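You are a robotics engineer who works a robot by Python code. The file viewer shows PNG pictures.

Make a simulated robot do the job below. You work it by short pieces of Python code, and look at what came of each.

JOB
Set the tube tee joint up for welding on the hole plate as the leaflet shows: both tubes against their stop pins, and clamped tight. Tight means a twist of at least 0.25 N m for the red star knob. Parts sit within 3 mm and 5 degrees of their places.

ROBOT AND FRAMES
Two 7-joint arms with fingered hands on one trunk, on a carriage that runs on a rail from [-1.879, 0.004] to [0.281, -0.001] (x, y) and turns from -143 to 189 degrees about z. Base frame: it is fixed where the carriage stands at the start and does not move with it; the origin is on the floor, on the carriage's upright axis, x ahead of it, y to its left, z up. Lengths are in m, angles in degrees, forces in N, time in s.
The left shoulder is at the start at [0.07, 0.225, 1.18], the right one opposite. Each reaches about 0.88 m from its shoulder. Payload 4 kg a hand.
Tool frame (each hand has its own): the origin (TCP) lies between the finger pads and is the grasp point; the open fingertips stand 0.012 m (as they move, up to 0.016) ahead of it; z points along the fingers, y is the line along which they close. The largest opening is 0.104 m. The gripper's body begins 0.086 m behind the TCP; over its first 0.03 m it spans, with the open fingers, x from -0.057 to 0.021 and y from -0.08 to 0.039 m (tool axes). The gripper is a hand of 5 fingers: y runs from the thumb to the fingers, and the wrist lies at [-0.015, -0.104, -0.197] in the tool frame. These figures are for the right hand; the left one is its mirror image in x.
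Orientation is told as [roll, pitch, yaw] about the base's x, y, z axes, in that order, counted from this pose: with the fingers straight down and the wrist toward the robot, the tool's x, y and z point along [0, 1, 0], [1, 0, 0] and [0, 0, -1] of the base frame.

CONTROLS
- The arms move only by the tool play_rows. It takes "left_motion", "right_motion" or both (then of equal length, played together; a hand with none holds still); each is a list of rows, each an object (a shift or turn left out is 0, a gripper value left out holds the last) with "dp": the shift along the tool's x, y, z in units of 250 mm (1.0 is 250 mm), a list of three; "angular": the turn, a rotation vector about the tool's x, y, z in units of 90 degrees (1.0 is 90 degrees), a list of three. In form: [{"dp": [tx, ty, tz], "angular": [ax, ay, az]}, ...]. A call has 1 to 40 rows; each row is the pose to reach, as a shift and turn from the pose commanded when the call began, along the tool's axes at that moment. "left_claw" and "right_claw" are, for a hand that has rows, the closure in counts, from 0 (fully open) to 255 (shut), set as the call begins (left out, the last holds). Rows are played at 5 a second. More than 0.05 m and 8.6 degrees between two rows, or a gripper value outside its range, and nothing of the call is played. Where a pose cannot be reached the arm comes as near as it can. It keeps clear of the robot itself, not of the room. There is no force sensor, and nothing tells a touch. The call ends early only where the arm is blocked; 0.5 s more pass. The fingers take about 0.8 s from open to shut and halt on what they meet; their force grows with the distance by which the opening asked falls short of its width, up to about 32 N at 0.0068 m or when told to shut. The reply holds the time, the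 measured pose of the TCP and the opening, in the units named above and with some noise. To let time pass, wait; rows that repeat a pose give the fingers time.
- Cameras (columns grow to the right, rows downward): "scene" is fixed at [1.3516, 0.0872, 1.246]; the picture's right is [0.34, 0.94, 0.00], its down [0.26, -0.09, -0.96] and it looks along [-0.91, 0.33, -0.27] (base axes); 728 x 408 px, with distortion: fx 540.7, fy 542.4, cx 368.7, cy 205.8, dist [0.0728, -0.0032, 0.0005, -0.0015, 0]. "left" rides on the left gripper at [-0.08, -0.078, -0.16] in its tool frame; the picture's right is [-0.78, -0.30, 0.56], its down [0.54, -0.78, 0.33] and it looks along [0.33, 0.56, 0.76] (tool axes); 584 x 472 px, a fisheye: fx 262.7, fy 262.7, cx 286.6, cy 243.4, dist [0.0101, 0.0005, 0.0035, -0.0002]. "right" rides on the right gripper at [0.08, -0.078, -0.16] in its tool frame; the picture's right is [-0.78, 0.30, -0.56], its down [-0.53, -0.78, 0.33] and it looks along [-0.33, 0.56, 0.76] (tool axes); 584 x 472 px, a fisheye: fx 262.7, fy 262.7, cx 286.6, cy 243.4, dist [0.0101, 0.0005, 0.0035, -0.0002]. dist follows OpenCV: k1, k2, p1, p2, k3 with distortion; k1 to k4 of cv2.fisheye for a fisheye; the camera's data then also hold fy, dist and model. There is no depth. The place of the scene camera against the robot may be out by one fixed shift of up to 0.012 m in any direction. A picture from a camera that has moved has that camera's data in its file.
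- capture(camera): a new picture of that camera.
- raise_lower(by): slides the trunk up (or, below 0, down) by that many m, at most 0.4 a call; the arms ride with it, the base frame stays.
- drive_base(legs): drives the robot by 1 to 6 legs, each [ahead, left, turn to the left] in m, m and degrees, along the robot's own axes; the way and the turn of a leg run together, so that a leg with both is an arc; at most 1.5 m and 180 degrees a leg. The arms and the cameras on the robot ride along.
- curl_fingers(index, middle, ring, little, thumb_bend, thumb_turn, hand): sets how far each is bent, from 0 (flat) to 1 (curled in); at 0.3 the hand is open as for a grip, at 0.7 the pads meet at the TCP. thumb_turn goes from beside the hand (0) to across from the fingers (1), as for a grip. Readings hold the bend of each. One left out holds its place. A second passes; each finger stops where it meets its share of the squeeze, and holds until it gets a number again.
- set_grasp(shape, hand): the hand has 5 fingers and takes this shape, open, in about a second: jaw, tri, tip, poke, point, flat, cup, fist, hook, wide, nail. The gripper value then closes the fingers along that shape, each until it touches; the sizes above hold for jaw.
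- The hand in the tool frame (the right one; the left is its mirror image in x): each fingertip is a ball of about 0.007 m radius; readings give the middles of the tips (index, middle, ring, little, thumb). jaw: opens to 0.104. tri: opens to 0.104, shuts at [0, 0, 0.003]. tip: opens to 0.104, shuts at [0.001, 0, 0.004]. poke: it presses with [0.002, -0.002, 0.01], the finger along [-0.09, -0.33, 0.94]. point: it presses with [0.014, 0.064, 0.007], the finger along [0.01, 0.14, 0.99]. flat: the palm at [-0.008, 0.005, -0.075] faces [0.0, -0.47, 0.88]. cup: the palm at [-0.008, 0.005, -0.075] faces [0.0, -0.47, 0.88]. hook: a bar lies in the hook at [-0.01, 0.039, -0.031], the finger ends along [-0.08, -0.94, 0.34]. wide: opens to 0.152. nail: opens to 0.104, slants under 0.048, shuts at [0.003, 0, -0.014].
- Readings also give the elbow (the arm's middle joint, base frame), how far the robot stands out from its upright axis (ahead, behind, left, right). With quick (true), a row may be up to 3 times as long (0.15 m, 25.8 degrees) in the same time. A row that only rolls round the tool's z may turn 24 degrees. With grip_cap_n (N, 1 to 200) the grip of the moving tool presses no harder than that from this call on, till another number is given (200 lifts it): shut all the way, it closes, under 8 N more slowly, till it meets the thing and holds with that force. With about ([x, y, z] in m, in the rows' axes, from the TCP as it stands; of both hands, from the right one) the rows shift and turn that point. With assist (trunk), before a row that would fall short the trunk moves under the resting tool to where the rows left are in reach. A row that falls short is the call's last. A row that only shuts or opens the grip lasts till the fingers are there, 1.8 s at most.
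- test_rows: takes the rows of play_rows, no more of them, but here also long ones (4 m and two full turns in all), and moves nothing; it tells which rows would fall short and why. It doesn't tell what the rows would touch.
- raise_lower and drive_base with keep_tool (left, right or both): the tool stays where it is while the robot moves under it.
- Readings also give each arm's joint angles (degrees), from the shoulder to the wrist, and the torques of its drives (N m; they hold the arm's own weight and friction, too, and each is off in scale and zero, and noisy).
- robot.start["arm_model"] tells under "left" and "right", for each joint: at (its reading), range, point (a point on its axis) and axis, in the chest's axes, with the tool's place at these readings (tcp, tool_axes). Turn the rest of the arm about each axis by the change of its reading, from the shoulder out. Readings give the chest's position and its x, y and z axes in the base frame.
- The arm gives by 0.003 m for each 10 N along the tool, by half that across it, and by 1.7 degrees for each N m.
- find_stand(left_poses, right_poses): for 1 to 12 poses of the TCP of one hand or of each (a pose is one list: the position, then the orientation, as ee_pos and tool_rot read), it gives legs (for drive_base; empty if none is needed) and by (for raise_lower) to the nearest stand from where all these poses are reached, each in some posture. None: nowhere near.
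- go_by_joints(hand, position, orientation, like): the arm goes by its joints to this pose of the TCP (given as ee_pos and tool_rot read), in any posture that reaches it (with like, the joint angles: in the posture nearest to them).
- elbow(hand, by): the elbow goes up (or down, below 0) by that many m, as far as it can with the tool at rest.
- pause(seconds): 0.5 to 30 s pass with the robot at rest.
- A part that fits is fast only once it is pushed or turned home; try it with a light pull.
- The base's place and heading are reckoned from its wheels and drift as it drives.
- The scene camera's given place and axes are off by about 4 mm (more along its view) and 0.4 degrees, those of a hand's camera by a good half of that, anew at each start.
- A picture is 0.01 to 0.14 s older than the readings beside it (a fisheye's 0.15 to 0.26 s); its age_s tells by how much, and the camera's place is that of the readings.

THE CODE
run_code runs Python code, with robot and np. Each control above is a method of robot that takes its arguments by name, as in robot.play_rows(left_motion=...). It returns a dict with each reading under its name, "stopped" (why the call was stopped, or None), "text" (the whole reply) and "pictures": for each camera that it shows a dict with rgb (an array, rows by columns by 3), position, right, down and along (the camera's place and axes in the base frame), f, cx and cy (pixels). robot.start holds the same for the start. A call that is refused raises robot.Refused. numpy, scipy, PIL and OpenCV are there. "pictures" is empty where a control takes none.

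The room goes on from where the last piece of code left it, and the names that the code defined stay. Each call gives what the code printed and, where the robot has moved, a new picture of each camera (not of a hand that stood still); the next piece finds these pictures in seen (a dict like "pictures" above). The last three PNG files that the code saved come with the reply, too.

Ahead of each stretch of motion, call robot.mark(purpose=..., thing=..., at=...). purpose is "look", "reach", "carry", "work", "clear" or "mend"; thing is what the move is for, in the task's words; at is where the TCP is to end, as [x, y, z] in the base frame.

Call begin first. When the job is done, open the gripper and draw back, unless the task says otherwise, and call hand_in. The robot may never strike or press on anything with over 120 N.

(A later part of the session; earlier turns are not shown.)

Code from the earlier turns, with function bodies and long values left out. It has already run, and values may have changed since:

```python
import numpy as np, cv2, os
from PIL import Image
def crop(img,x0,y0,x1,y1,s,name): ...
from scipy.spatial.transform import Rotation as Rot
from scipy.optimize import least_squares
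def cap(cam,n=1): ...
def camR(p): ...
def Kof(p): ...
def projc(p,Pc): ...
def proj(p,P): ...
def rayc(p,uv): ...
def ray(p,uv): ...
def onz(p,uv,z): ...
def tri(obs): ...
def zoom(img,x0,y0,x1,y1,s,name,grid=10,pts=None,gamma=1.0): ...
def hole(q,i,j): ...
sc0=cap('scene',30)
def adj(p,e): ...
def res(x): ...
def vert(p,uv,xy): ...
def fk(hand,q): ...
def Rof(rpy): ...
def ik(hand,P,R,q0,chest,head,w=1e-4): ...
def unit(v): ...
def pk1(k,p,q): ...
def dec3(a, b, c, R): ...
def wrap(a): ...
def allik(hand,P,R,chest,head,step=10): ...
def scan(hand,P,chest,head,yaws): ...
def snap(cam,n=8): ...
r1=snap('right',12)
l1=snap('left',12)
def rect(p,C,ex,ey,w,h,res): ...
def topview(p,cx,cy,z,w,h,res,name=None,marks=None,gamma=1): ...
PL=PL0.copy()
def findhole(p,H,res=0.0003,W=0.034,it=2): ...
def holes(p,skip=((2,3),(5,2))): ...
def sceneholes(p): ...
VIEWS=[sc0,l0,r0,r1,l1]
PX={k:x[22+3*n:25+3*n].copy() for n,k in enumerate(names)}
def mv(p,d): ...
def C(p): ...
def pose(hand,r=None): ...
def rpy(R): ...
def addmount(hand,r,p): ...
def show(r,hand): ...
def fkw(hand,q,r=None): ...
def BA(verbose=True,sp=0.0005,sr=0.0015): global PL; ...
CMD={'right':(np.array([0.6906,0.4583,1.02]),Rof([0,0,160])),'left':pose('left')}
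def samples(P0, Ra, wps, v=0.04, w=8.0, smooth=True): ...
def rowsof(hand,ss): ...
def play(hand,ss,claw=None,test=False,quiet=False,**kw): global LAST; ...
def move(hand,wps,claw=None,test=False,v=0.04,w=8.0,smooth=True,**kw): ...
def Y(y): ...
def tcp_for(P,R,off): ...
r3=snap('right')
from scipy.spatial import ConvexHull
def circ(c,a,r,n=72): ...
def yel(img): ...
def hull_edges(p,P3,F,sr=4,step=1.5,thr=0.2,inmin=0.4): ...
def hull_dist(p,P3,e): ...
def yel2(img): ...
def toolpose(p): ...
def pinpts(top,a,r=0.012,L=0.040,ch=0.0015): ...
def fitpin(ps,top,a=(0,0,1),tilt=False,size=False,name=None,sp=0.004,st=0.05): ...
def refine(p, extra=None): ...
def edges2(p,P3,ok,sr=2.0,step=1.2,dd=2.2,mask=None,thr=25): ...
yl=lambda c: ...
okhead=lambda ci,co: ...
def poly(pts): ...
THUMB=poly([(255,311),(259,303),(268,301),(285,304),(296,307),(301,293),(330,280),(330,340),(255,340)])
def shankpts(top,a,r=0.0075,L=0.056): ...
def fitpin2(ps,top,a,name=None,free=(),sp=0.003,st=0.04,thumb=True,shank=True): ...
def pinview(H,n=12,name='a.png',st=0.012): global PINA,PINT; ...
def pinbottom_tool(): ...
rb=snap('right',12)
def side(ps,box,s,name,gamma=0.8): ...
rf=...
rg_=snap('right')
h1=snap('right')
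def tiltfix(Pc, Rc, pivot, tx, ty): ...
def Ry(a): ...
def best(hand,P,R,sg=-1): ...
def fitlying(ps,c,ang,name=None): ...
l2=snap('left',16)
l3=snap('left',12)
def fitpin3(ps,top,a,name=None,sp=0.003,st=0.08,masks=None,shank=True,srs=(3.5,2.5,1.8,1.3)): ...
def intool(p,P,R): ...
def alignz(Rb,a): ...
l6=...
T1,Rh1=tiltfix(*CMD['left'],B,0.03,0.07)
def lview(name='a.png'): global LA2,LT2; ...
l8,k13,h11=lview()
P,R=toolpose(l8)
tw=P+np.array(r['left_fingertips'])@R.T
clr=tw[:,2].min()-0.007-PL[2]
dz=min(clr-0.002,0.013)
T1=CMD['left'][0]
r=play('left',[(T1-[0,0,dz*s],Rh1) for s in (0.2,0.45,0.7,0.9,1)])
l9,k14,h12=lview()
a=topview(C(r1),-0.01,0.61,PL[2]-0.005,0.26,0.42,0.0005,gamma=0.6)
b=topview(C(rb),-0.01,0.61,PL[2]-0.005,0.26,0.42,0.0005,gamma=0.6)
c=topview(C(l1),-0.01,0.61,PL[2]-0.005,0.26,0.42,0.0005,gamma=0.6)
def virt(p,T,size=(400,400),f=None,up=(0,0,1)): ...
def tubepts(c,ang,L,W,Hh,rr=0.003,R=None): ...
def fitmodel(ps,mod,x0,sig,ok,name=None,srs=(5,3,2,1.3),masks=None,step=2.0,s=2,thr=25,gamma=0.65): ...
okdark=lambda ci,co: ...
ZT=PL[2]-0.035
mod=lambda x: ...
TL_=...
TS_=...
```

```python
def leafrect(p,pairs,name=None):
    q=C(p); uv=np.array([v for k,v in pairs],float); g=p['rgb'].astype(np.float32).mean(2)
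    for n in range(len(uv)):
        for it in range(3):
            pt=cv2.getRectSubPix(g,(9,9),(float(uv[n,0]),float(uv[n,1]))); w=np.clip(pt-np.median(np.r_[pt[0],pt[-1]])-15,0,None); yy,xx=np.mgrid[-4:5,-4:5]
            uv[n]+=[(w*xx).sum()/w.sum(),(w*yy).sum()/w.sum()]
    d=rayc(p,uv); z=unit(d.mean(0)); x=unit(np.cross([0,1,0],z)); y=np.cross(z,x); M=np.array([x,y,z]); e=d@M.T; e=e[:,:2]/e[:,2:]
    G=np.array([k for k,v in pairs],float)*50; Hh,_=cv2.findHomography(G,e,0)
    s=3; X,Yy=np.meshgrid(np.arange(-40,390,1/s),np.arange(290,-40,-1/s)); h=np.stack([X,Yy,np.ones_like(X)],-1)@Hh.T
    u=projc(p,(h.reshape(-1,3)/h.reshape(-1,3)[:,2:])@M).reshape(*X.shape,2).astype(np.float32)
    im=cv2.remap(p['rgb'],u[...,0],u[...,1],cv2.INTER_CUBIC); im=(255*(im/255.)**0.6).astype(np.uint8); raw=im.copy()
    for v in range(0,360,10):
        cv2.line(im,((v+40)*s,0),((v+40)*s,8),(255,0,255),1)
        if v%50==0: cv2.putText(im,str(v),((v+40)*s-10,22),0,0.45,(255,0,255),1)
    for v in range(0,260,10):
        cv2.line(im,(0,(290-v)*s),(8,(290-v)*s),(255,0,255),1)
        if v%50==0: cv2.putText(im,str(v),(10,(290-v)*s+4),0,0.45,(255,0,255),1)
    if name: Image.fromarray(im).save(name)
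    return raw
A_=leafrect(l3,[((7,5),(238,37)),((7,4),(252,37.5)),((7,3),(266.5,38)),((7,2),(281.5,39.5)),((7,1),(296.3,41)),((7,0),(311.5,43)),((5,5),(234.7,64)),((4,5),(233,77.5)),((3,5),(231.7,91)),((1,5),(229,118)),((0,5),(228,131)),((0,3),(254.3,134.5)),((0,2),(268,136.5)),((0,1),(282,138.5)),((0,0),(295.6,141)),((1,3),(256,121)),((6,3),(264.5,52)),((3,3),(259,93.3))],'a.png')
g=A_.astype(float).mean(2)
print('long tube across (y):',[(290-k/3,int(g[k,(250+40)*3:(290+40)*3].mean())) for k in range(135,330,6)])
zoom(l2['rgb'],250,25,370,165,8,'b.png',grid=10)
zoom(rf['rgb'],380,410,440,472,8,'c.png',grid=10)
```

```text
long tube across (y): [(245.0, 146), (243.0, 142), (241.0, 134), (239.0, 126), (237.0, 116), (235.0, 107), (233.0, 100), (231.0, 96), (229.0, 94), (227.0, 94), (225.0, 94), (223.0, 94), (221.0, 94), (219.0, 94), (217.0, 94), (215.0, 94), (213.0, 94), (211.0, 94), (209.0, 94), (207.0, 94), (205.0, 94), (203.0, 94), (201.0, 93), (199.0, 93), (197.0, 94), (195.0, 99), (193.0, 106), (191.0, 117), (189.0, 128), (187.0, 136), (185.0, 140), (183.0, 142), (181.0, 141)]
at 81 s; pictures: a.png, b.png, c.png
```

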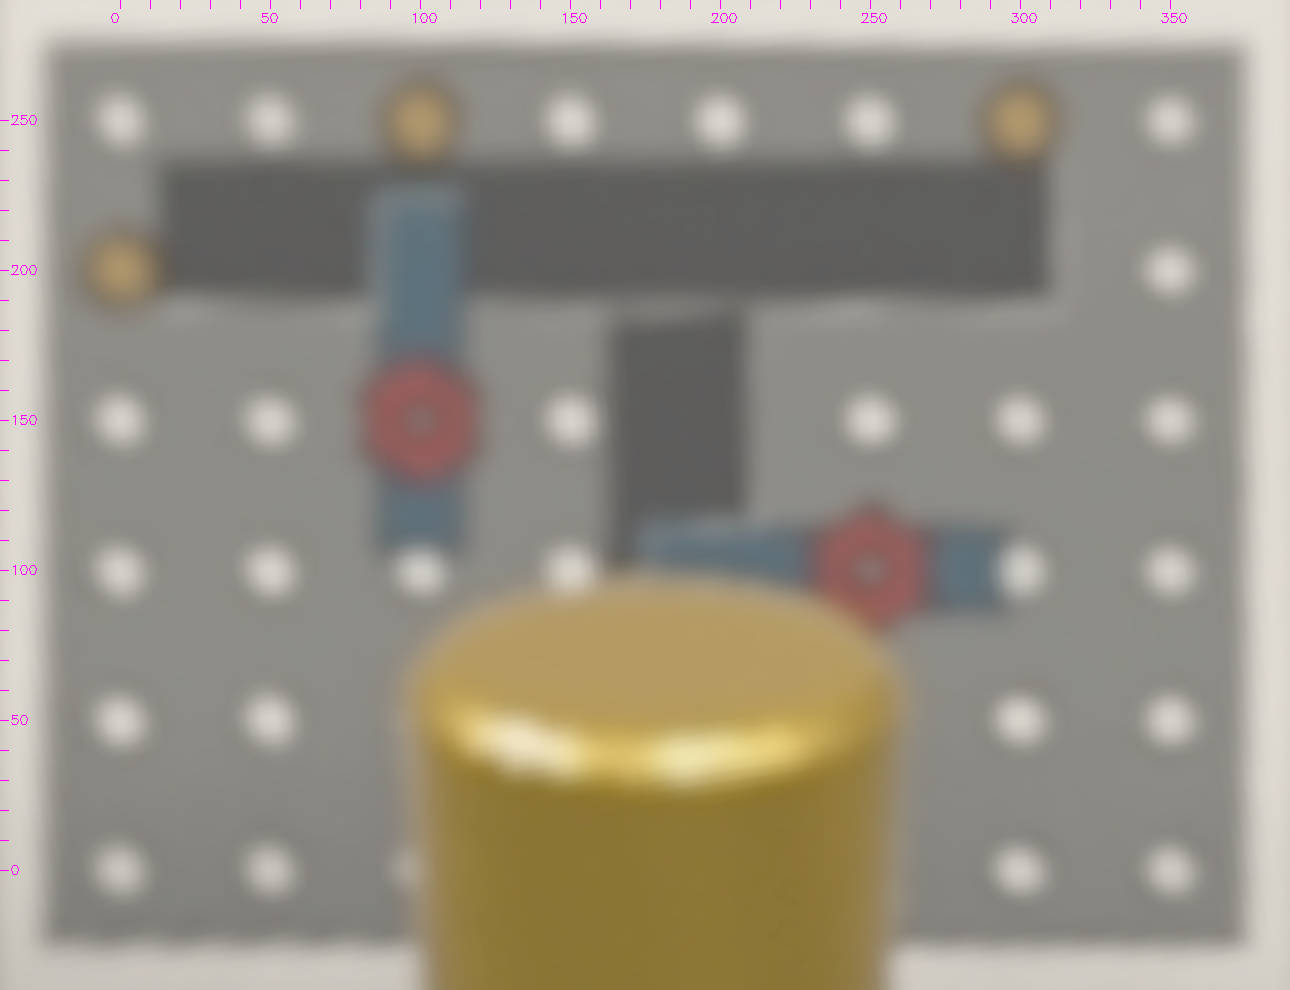

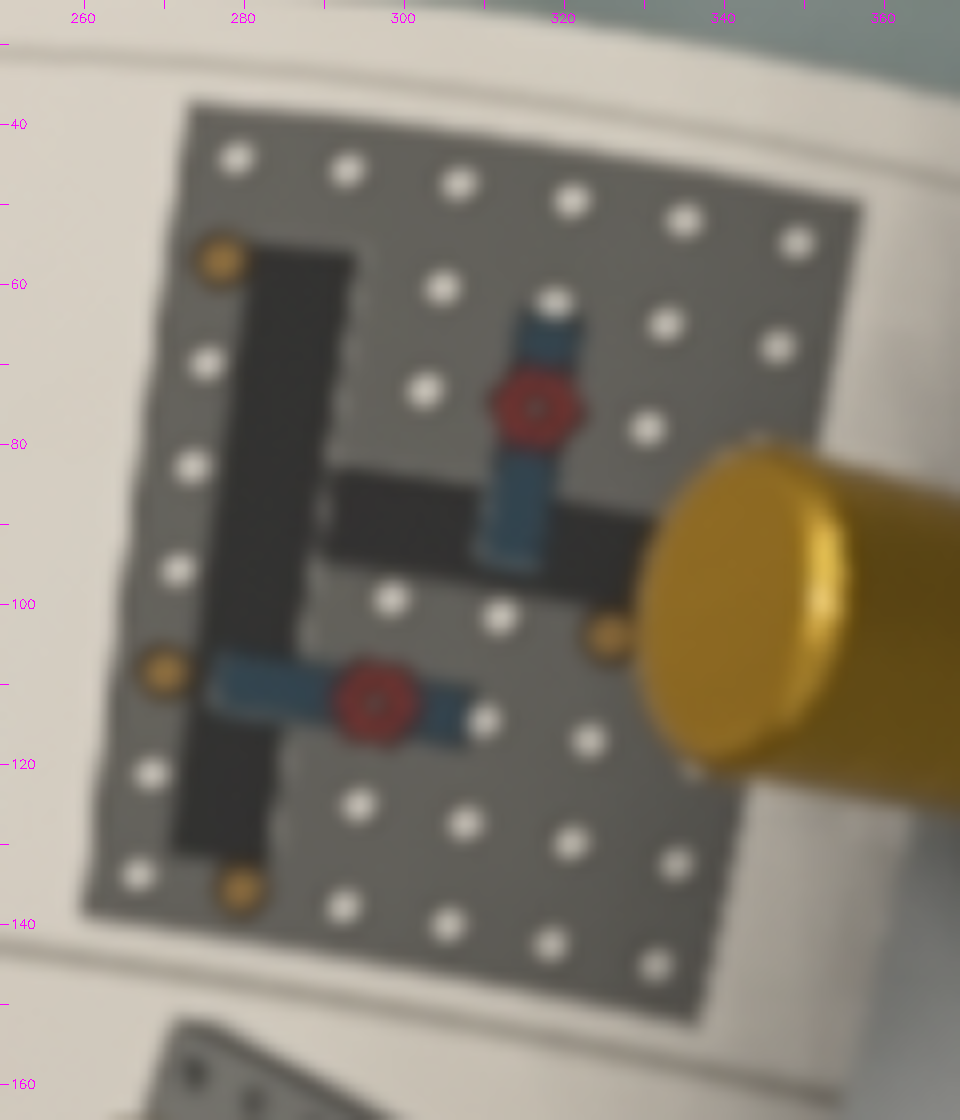

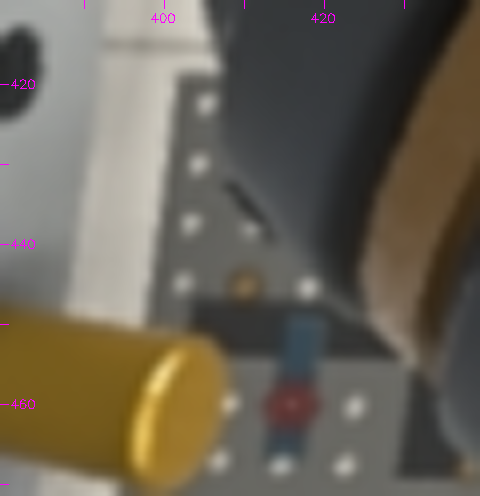

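```python
T3,R3=CMD['left']
robot.mark(purpose='clear',thing='stop pin',at=(T3+[-0.01,-0.005,0.05]).tolist())
r=play('left',[(T3,R3)]*3+samples(T3,R3,[(T3+[-0.004,0,0.02],R3,0.015),(T3+[-0.02,-0.008,0.055],R3,0.025)]),claw=160)
RL=Y(np.degrees(TL_[2])-90); GL=tcp_for([TL_[0],TL_[1],ZT+0.016],RL,[0.008,0,0]); print(GL)
robot.mark(purpose='reach',thing='long tube',at=GL.tolist())
wp=[(np.array([0.12,0.62,1.02]),Y(55)@Ry(-28)),(GL+[0.02,-0.005,0.115],RL),(GL+[0,0,0.09],RL)]
t=move('left',wp+[(GL,RL)],test=True)
if 'every row' in t['text']:
    r=move('left',wp,claw=60)
    k15=snap('scene',12); l10=snap('left',12); addmount('left',r,l10); print(holes(l10),refine(l10))
    for hh in ((2,5),(6,5),(3,1)):
        H=hole(PL,*hh); a,b=fitpin3([C(k15),C(l10)],H+[0,0,0.04],[0,0,1],'p%d%d.png'%hh,st=0.005,shank=False); print(hh,(a-H)*1000)
```

```text
t 83.7 stop None pos [0.2243, 0.6537, 0.9791] rot [-48.1, -8.2, 77.2] w 0.0405
  q [49.8, 34.6, -60.6, 81.7, 80.1, -27.4, 30.1] tau [16.06, 1.95, 8.6, 4.15, 0.05, 1.17, -0.29] elbow [-0.163, 0.3243, 1.1016] chest z 1.2799
  bend [0.56, 0.55, 0.55, 0.55, 0.54, 1.0] tips [[-0.0063, 0.0251, 0.003], [0.0106, 0.0262, 0.0036], [0.0275, 0.027, 0.0], [0.0427, 0.0295, -0.0114], [0.0002, -0.0279, 0.0027]]
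  err mm [ 0.3  0.4 -1. ] deg [0.05 0.02 0.21] rows 8
[-0.0809  0.6388  0.8775]
17 rows: every row is in reach
left fingertips at the last pose, as now bent (base frame): [[-0.055, 0.631, 0.874], [-0.054, 0.648, 0.873], [-0.052, 0.664, 0.877], [-0.049, 0.68, 0.889], [-0.108, 0.641, 0.874]]
t 87.2 stop None pos [-0.0804, 0.6383, 0.9684] rot [0.2, -0.1, -3.7] w 0.0772
  q [64.6, 43.2, -57.8, 50.5, 104.2, -87.2, -88.5] tau [17.58, 4.27, 6.78, 2.92, 0.49, 0.1, -0.18] elbow [-0.2043, 0.3379, 1.18] chest z 1.2804
  bend [0.39, 0.39, 0.4, 0.42, 0.41, 0.98] tips [[-0.0053, 0.0474, 0.004], [0.0109, 0.0458, 0.0039], [0.0271, 0.0467, 0.0], [0.0415, 0.0463, -0.0134], [-0.0005, -0.0483, 0.0036]]
  err mm [ 0.5 -0.5  0.9] deg [ 0.19 -0.11 -0.27] rows 15
(21, np.float64(8.03)) (array([ 0.5, -0.1, -0.1, -1.1,  0.3,  2.4]), np.float64(0.09))
(2, 5) [ 0.248   0.0033 39.8004]
(6, 5) [ 1.0097 -0.1379 40.1156]
(3, 1) [ 3.0506 -0.2129 38.0767]
at 87 s; pictures: scene, left, p25.png, p65.png, p31.png
```

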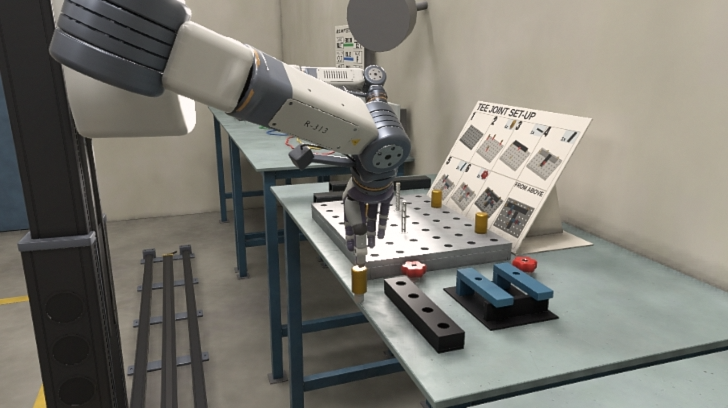

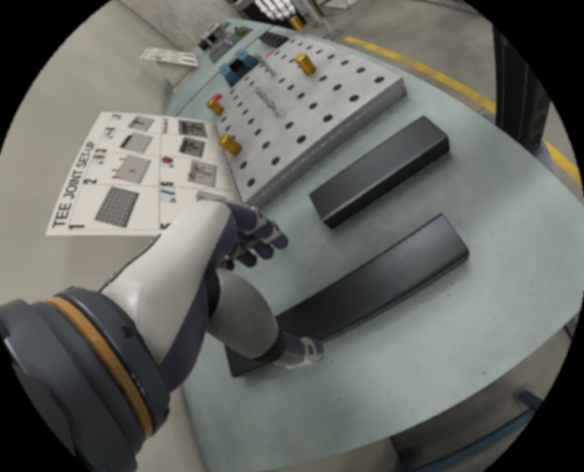

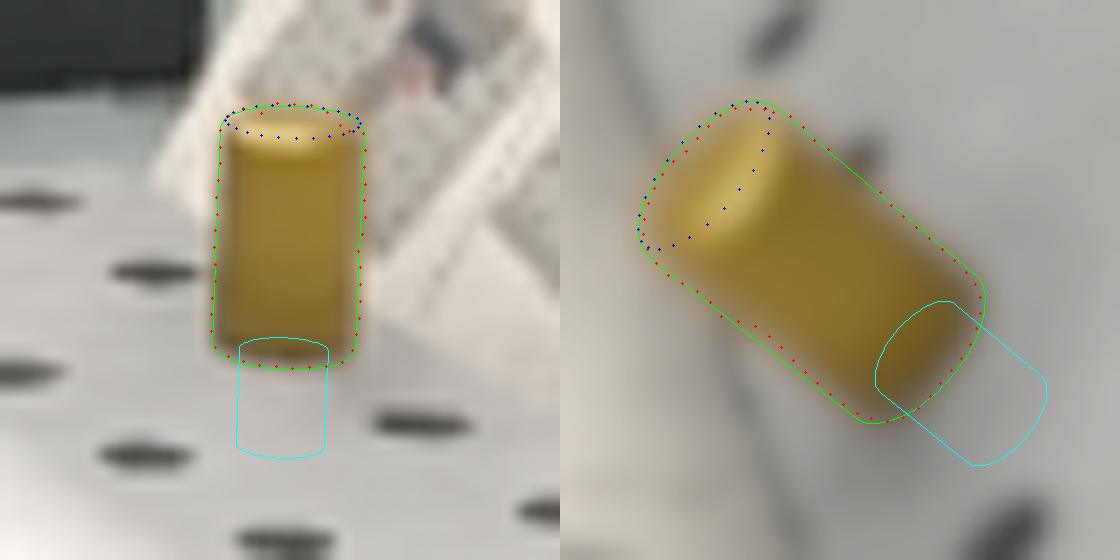

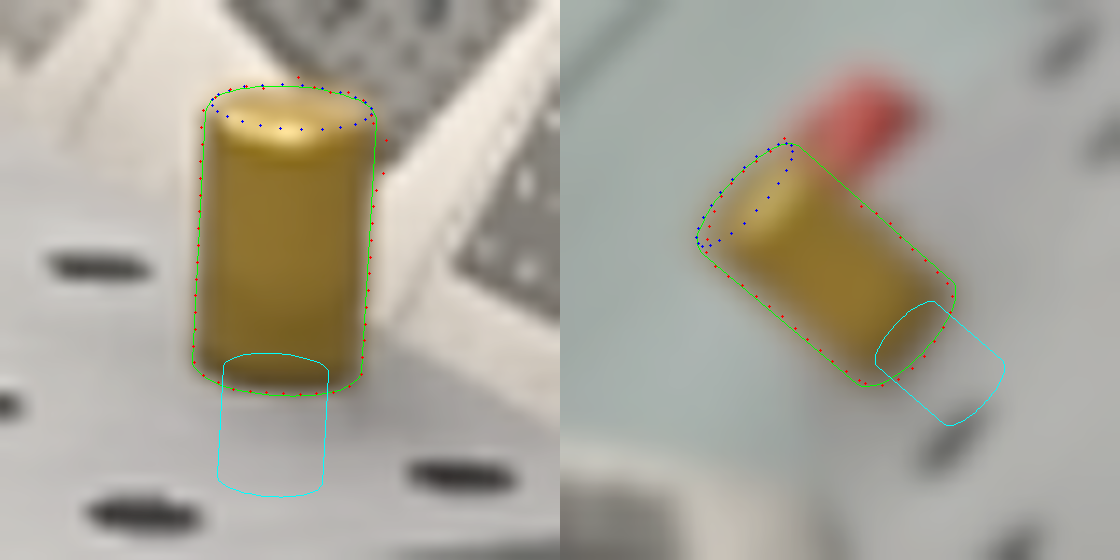

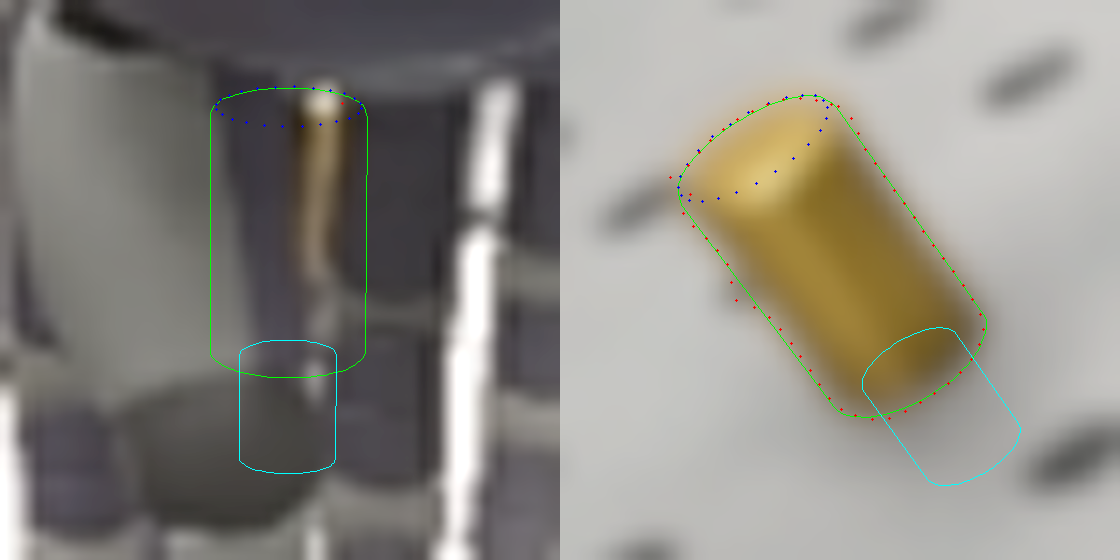

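```python
VIEWS.append(l10)
B_=np.array([0.5956,0.3476,PL[2]+0.0215]); print(PX['pinB'])
Rg=Y(168); G=tcp_for([PX['pinB'][0],PX['pinB'][1],0.9025],Rg,[-0.0027,0.0005,0])-[0.0007,0,0]; print(G,CMD['right'][0])
robot.mark(purpose='reach',thing='stop pin',at=G.tolist())
r=move('right',[(G,Rg,0.014)])
h13=snap('right',12); addmount('right',r,h13); print(holes(h13),refine(h13))
P,R=toolpose(h13); a,b=fitpin3([C(h13),C(sc0),C(r3)],PX['pinB'],[0,0,1],'a.png',st=1e-4); print(a,'tool',P,'pin in tool',R.T@(a-P))
side([rg_,h13],(240,250,320,350),6,'b.png')
```

```text
[0.5958 0.3477 0.9179]
[0.595  0.3449 0.9025] [0.5944 0.345  0.9465]
t 88.6 stop None pos [0.595, 0.3462, 0.9015] rot [-0.1, 0.0, 168.2] w 0.0512
  q [46.5, 84.6, -76.5, 107.8, 117.9, -48.7, -80.8] tau [9.63, 10.26, 7.04, 1.79, 0.79, 0.27, 0.12] elbow [0.7859, 0.068, 1.2459] chest z 1.2804
  bend [0.5, 0.5, 0.5, 0.5, 0.51, 1.0] tips [[0.0059, 0.033, 0.0035], [-0.0114, 0.0331, 0.004], [-0.0278, 0.0328, -0.0005], [-0.0431, 0.0351, -0.0131], [-0.0004, -0.0329, 0.003]]
  err mm [-0.   1.3 -1. ] deg [ 0.1  -0.02  0.2 ] rows 5
(23, np.float64(8.08)) (array([ 0. ,  1.1,  0.1,  0.6,  0.5, -1.9]), np.float64(0.1))
[0.5955 0.348  0.9174] tool [0.595  0.3451 0.9023] pin in tool [-0.003   0.0001 -0.0151]
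at 89 s; pictures: scene, right, a.png, b.png
```

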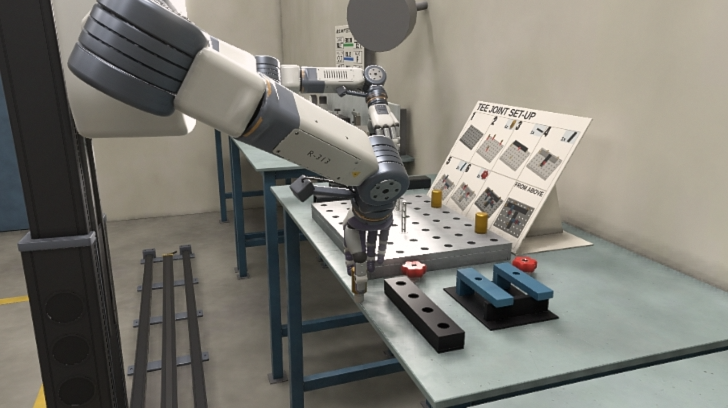

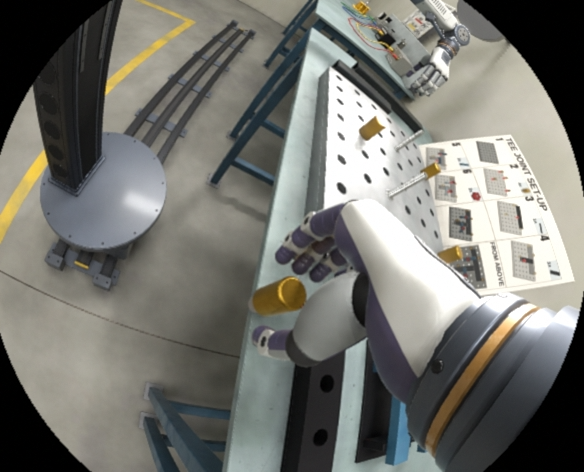

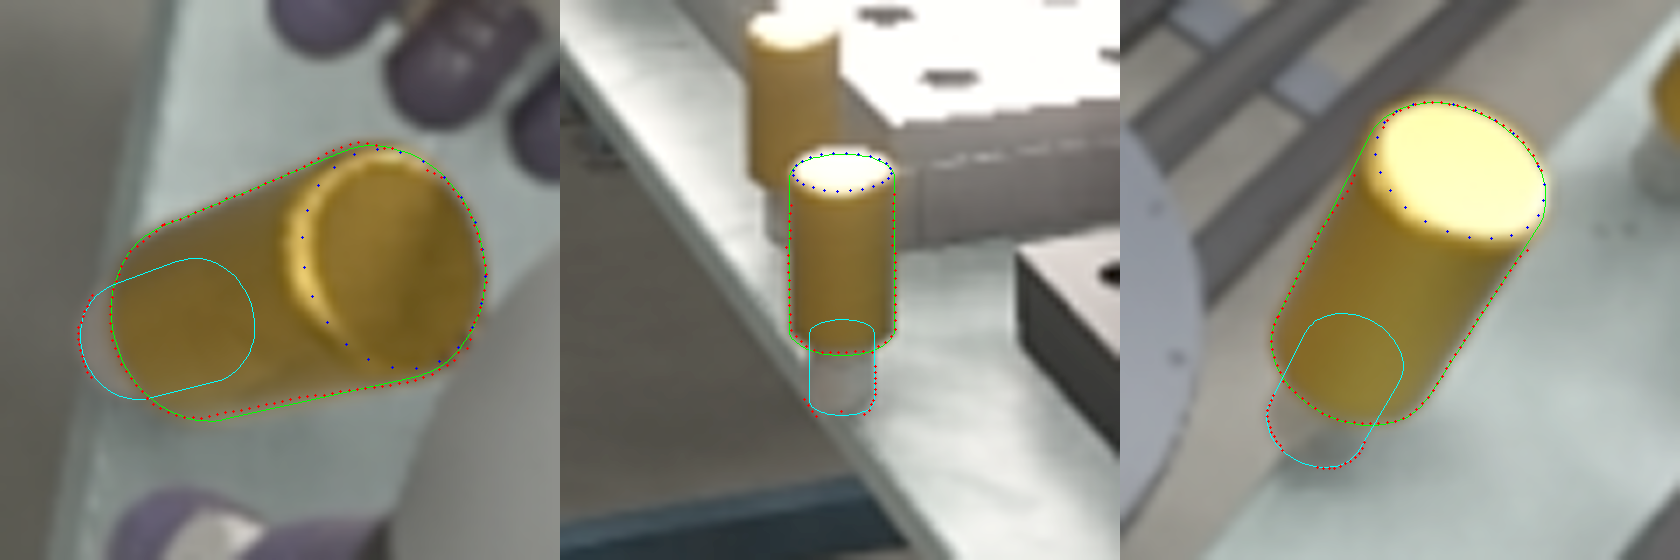

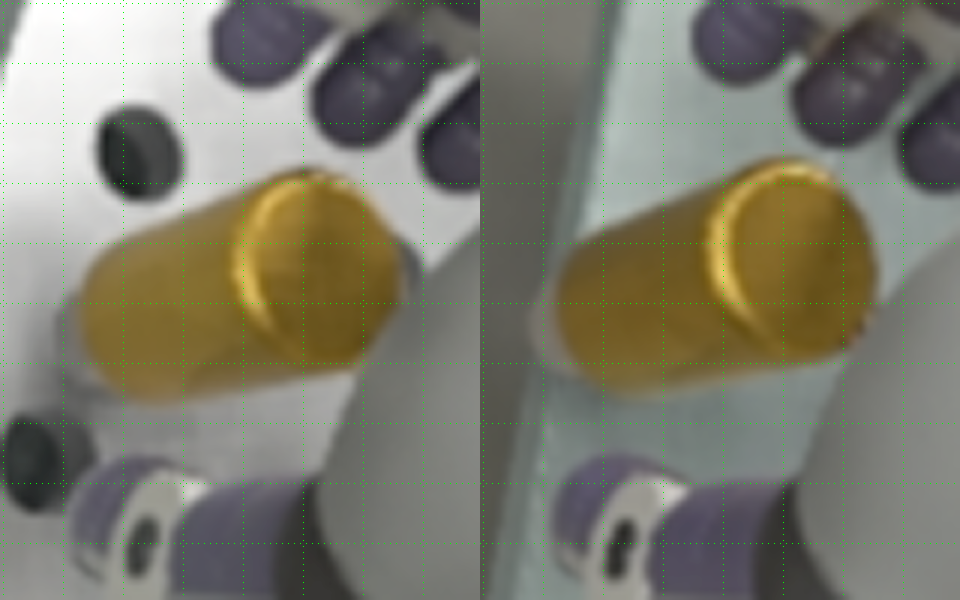

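```python
r=play('right',[(G,Rg)]*10,claw=255,grip_cap_n=18)
h14=snap('right',12)
side([h1,h14],(240,250,320,340),7,'b.png')
```

```text
t 92.3 stop None pos [0.5948, 0.3462, 0.9017] rot [-0.1, 0.0, 168.2] w 0.0136
  q [46.5, 84.6, -76.5, 107.8, 117.9, -48.6, -80.8] tau [10.51, 10.72, 7.78, 2.14, 0.71, 0.25, 0.17] elbow [0.7859, 0.068, 1.2459] chest z 1.2804
  bend [0.65, 0.64, 0.7, 0.7, 0.62, 1.0] tips [[0.0063, 0.0122, 0.0052], [-0.0114, 0.0144, 0.0038], [-0.0274, 0.0072, 0.0006], [-0.0431, 0.0094, -0.0123], [0.0002, -0.0181, 0.0031]]
  err mm [-0.2  1.3 -0.8] deg [ 0.1  -0.02  0.2 ] rows 10
at 92 s; pictures: scene, right, b.png
```

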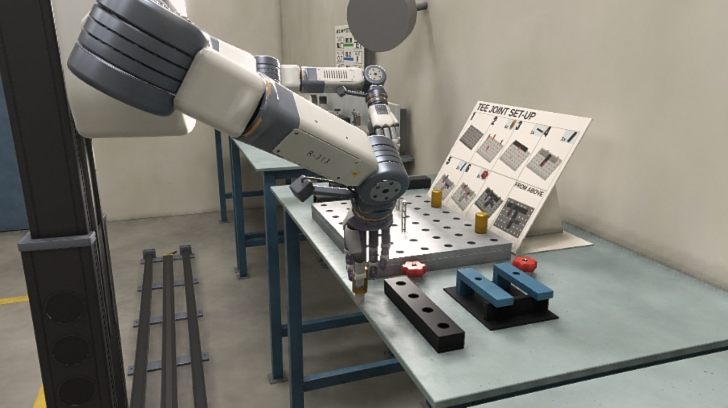

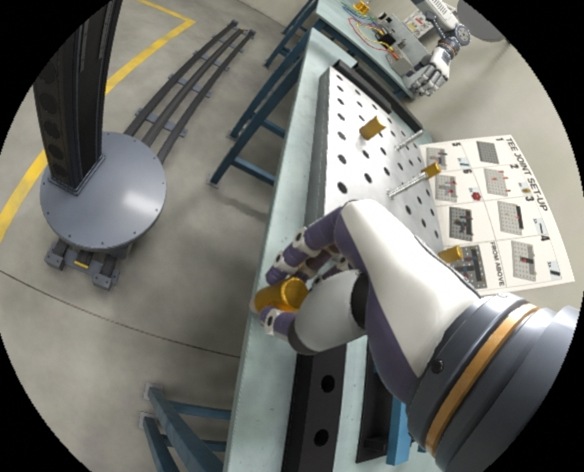

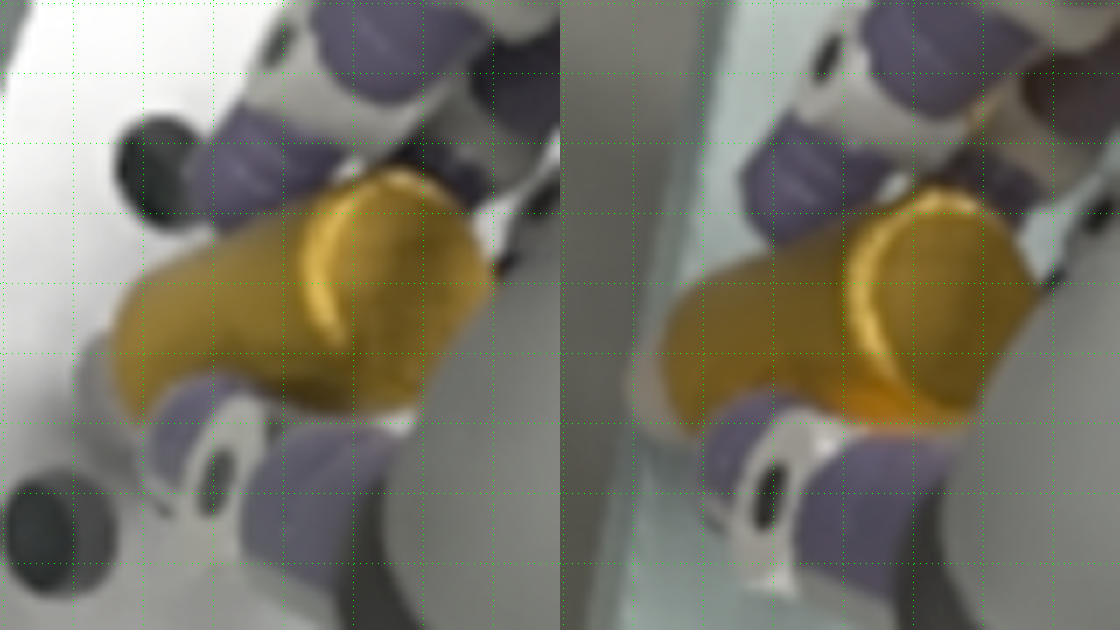

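```python
H=hole(PL,0,4)
robot.mark(purpose='carry',thing='stop pin',at=[H[0],H[1],0.922])
r=move('right',[(G+[0,0.002,0.01],Rg,0.008),(G+[-0.01,0.03,0.055],Rg,0.02),(np.array([0.47,0.43,0.965]),Y(163),0.03)])
h15=snap('right',12); addmount('right',r,h15); print(holes(h15),refine(h15)); k16=snap('scene',12)
side([h14,h15],(240,250,320,340),7,'b.png')
P,R=toolpose(h15); a,b=fitpin3([C(h15),C(k16)],P+R@np.array([-0.0035,-0.0005,-0.015]),[0,0,1],'a.png',st=0.015,masks=[THUMB,None]); PINT=R.T@(a-P); PINA=R.T@b; print(PINT,PINA)
```

```text
t 94.9 stop None pos [0.4683, 0.4302, 0.9659] rot [-0.2, 0.1, 163.2] w 0.0118
  q [63.1, 67.7, -78.9, 112.8, 99.1, -51.1, -42.2] tau [14.99, 5.6, 9.72, 1.87, 0.92, 0.79, 0.21] elbow [0.7616, 0.163, 1.2172] chest z 1.2799
  bend [0.65, 0.64, 0.7, 0.7, 0.63, 1.0] tips [[0.006, 0.0142, 0.0054], [-0.0122, 0.0148, 0.0043], [-0.0274, 0.0072, 0.0006], [-0.0431, 0.0094, -0.0123], [0.0008, -0.0174, 0.0032]]
  err mm [-1.7  0.2  0.9] deg [ 0.16 -0.15  0.2 ] rows 11
(20, np.float64(7.94)) (array([ 1.2, -1.6, -0.5, -1.8, -1.7, -1.4]), np.float64(0.09))
[-0.0039 -0.0003 -0.0181] [-0.0078  0.0174 -0.9998]
at 95 s; pictures: scene, right, b.png, a.png
```

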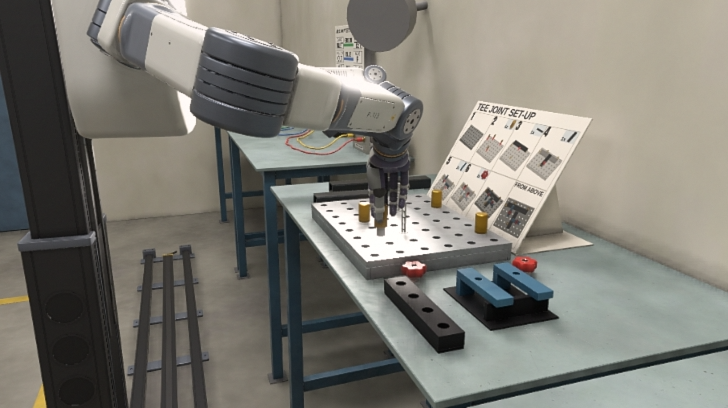

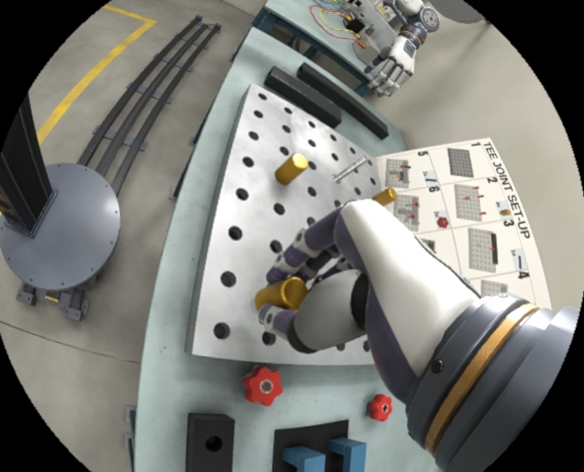

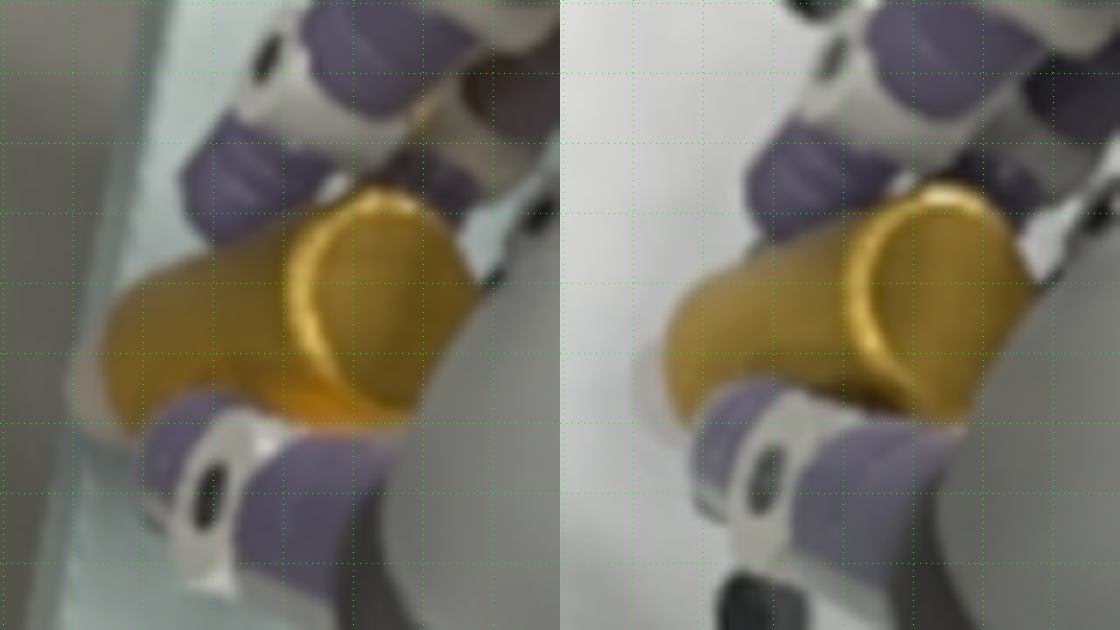

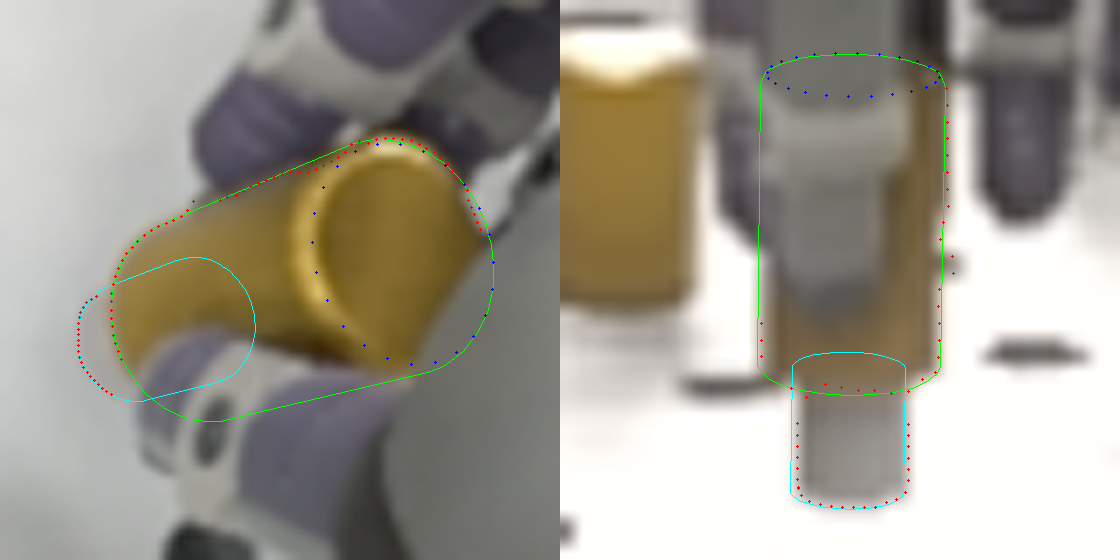

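```python
PINT=np.array([-0.0037,0.0,-0.0172]); PINA=np.array([0,0.01,-1.])
Rh=Y(135); T=tcp_for(H+[0,0,0.006],Rh,pinbottom_tool())-[0.0007,0,0]; print(T)
wp=[(np.array([0.38,0.445,0.988]),Y(158)),(np.array([0.24,0.485,0.988]),Y(148)),(np.array([0.16,0.575,0.975]),Y(138)),(T+[0,0,0.014],Rh,0.025),(T,Rh,0.01)]
t=move('right',wp,test=True)
if 'every row' in t['text']:
    r=move('right',wp,v=0.035)
    h16=snap('right',16); addmount('right',r,h16); print(holes(h16),refine(h16)); k17=snap('scene',16); l11=snap('left',16); l11['d']=l10['d']
    side([h15,h16],(240,250,320,340),7,'b.png')
    P,R=toolpose(h16); a,b=fitpin3([C(h16),C(l11),C(k17)],P+R@PINT,R@PINA,'a.png',st=0.015,masks=[THUMB,None,None]); print(P,R.T@(a-P),b,'bottom-hole',(a-b*0.057-H)*1000)
    zoom(h16['rgb'],225,275,285,335,16,'c.png',grid=5,pts=proj(C(h16),circ(H,[0,0,1],0.008,24)))
```

```text
[0.1434 0.6107 0.9418]
14 rows: every row is in reach
right fingertips at the last pose, as now bent (base frame): [[0.13, 0.616, 0.937], [0.141, 0.63, 0.938], [0.158, 0.635, 0.942], [0.168, 0.647, 0.954], [0.155, 0.598, 0.939]]
t 98.4 stop None pos [0.1434, 0.6104, 0.9431] rot [-0.2, 0.0, 135.1] w 0.0115
  q [68.9, 7.0, -82.7, 71.6, 57.5, -52.1, 18.4] tau [24.49, -2.88, 9.28, 3.96, -0.24, 0.94, 0.29] elbow [0.4936, 0.3672, 1.1593] chest z 1.2795
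  bend [0.66, 0.64, 0.7, 0.7, 0.63, 1.0] tips [[0.0065, 0.0124, 0.0045], [-0.0122, 0.0148, 0.0043], [-0.0274, 0.0072, 0.0006], [-0.0431, 0.0094, -0.0123], [0.0001, -0.0172, 0.0026]]
  err mm [-0.  -0.3  1.3] deg [ 0.14 -0.14  0.1 ] rows 16
(11, np.float64(7.9)) (array([ 1.5,  0.2,  0.7, -0. , -2.2, -1.5]), np.float64(0.1))
[0.144  0.6105 0.9434] [-0.0054  0.0001 -0.0176] [-0.0034  0.0362  0.9993] bottom-hole [ 0.7933 -0.6383  7.6124]
at 98 s; pictures: scene, right, b.png, a.png, c.png
```

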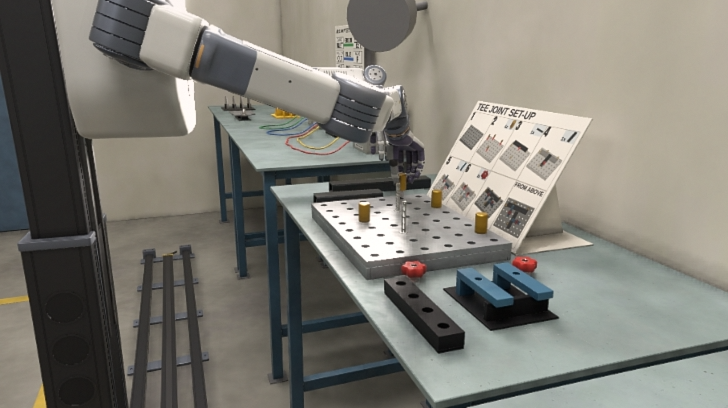

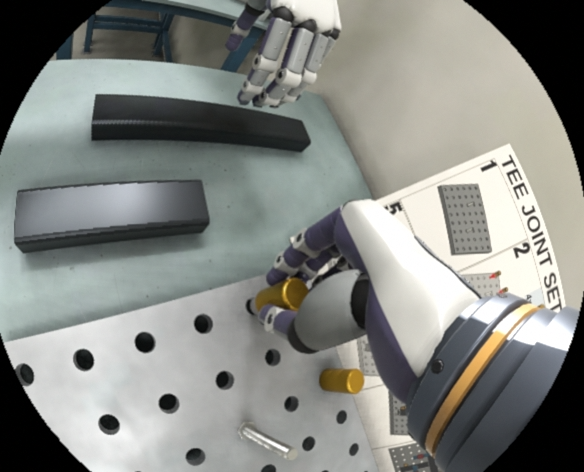

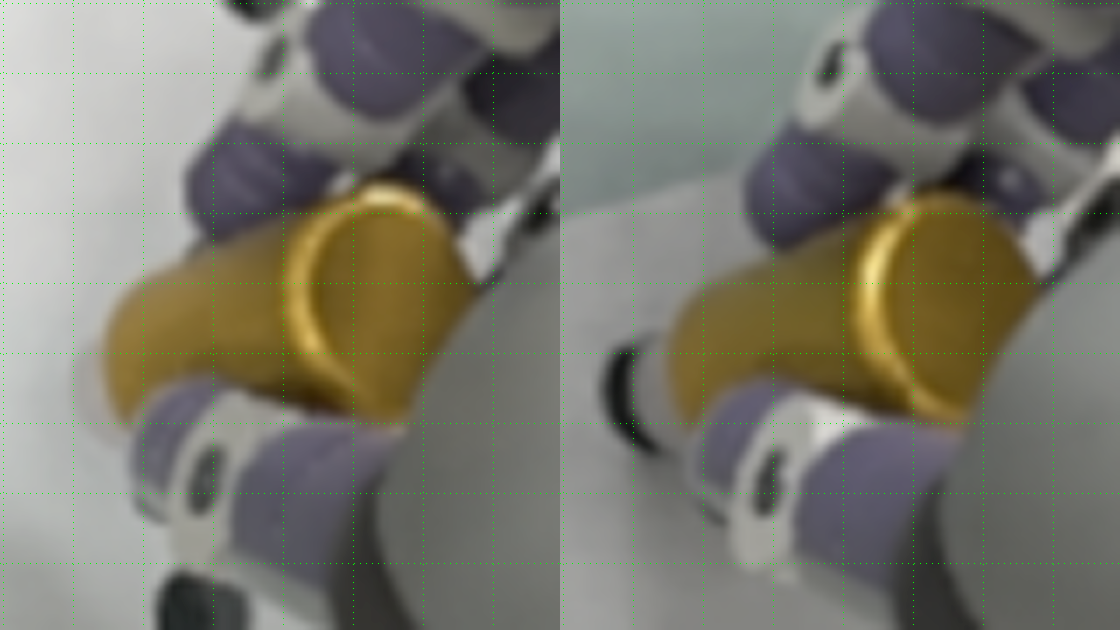

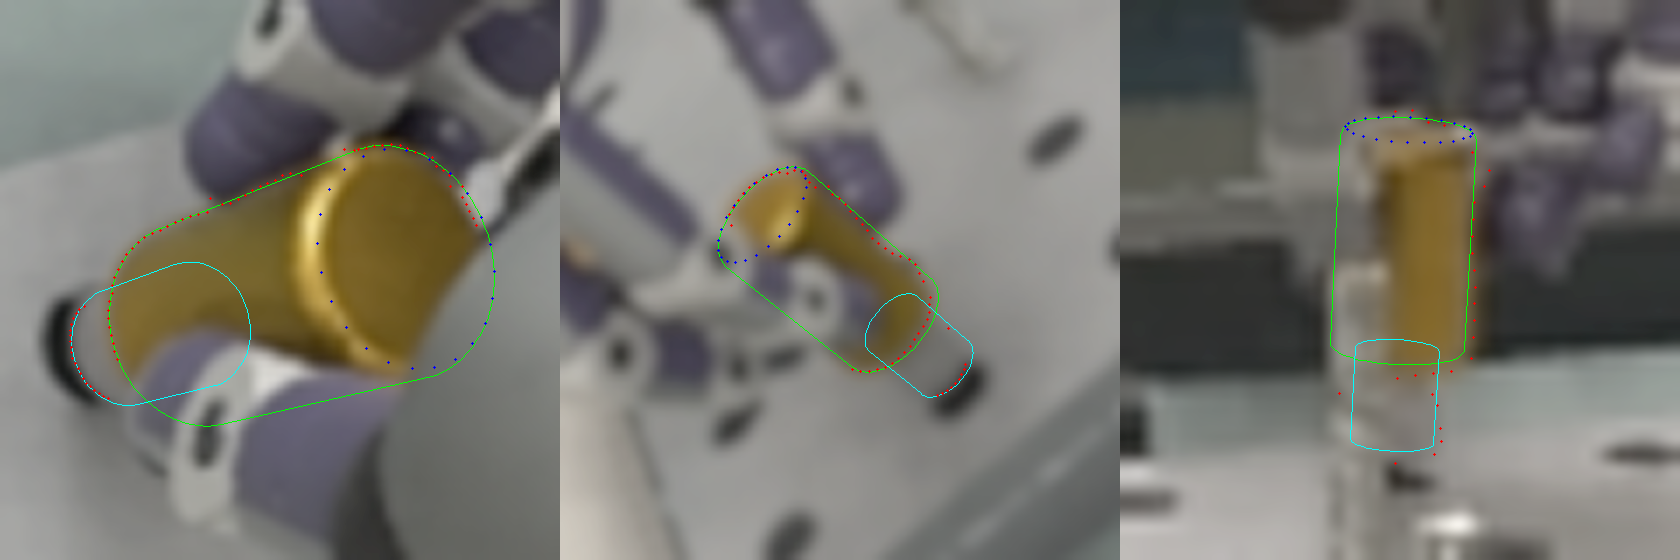

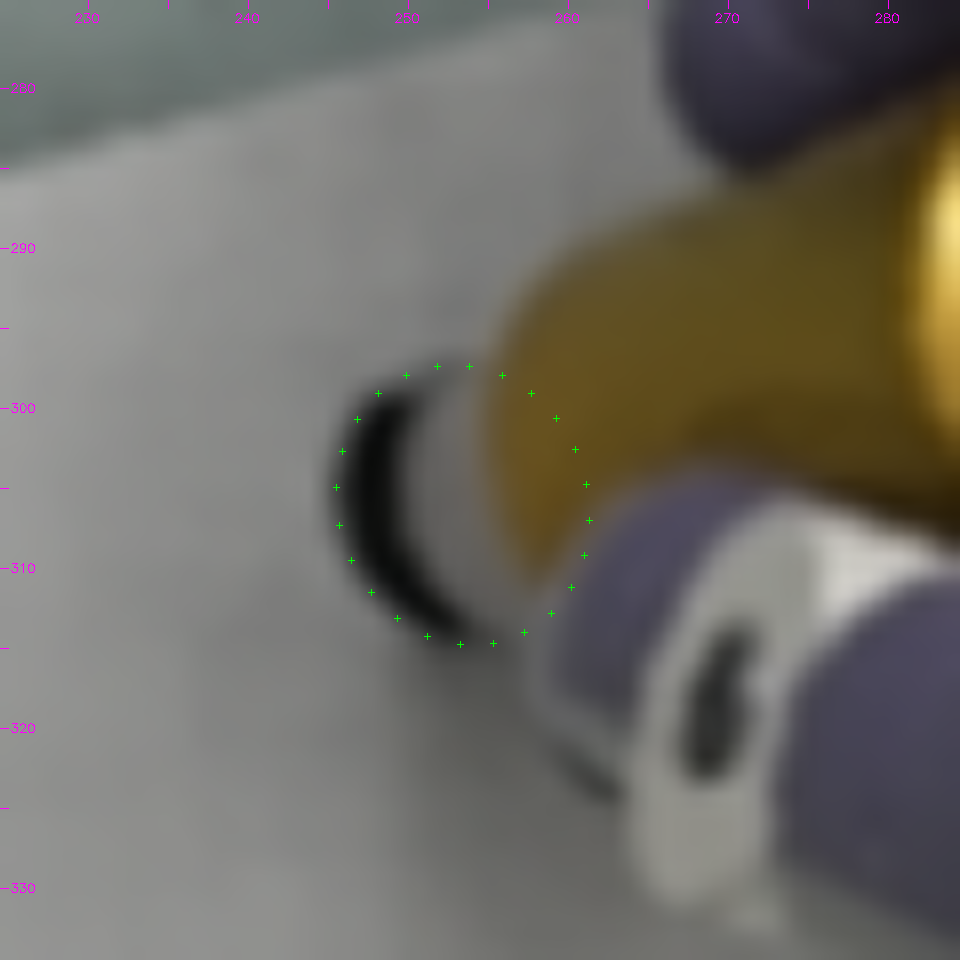

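```python
print(holes(l11),refine(l11))
for k in [(0,5),(0,3),(1,4),(1,3),(0,2)]:
    print(k,[np.round(proj(C(p),hole(PL,*k))[0]-p['holes'][k],2) if k in p['holes'] else None for p in (h16,l11,sc0)])
STM=lambda c:c[0]<401.5
for vs,ms in (([h16,l11],[THUMB,None]),([h16,k17],[THUMB,STM]),([h16,l11,k17],[THUMB,None,STM])):
  for st in (0.004,0.02):
    a,b=fitpin3([C(p) for p in vs],P+R@PINT,R@PINA,'a.png',st=st,masks=ms); print(len(vs),st,R.T@(a-P),b,'bottom-hole',(a-b*0.057-H)*1000)
mk=np.vstack([circ(H,[0,0,1],0.008,12),H+[0,0,0.01],H+[0,0,0.02],H+[0,0,0.04],H+[0,0,0.06]])
uv=proj(C(l11),H+[0,0,0.025])[0].astype(int)
zoom(l11['rgb'],uv[0]-25,uv[1]-25,uv[0]+25,uv[1]+25,18,'c.png',grid=5,pts=proj(C(l11),mk))
zoom(k17['rgb'],385,168,415,205,24,'b.png',grid=5,pts=proj(C(k17),mk))
```

```text
(15, np.float64(8.01)) (array([ 0.2, -0.2, -0.3,  0. ,  0.8, -0.5]), np.float64(0.05))
(0, 5) [None, array([ 0.02, -0.  ]), array([-0.05,  0.23])]
(0, 3) [array([0.11, 0.01]), array([ 0.04, -0.05]), None]
(1, 4) [array([0.11, 0.08]), None, None]
(1, 3) [array([0.18, 0.09]), array([ 0.05, -0.06]), None]
(0, 2) [array([ 0.11, -0.06]), array([0.05, 0.03]), None]
2 0.004 [-0.0046 -0.0005 -0.0175] [-0.0105  0.0114  0.9999] bottom-hole [ 1.0019 -0.1987  7.4535]
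2 0.02 [-0.0052 -0.0001 -0.0176] [-0.0044  0.0302  0.9995] bottom-hole [ 0.8045 -0.5486  7.5442]
2 0.004 [-0.0052  0.0002 -0.0162] [-0.0108  0.0149  0.9998] bottom-hole [0.9557 0.5186 6.1406]
2 0.02 [-0.0059  0.0008 -0.0156] [-0.0088  0.033   0.9994] bottom-hole [0.8785 0.4268 5.6388]
3 0.004 [-0.0047 -0.0004 -0.0174] [-0.0105  0.0123  0.9999] bottom-hole [ 1.0131 -0.1551  7.3828]
3 0.02 [-0.0053  0.     -0.0175] [-0.0048  0.0315  0.9995] bottom-hole [ 0.8291 -0.5052  7.4461]
at 98 s; pictures: a.png, c.png, b.png
```

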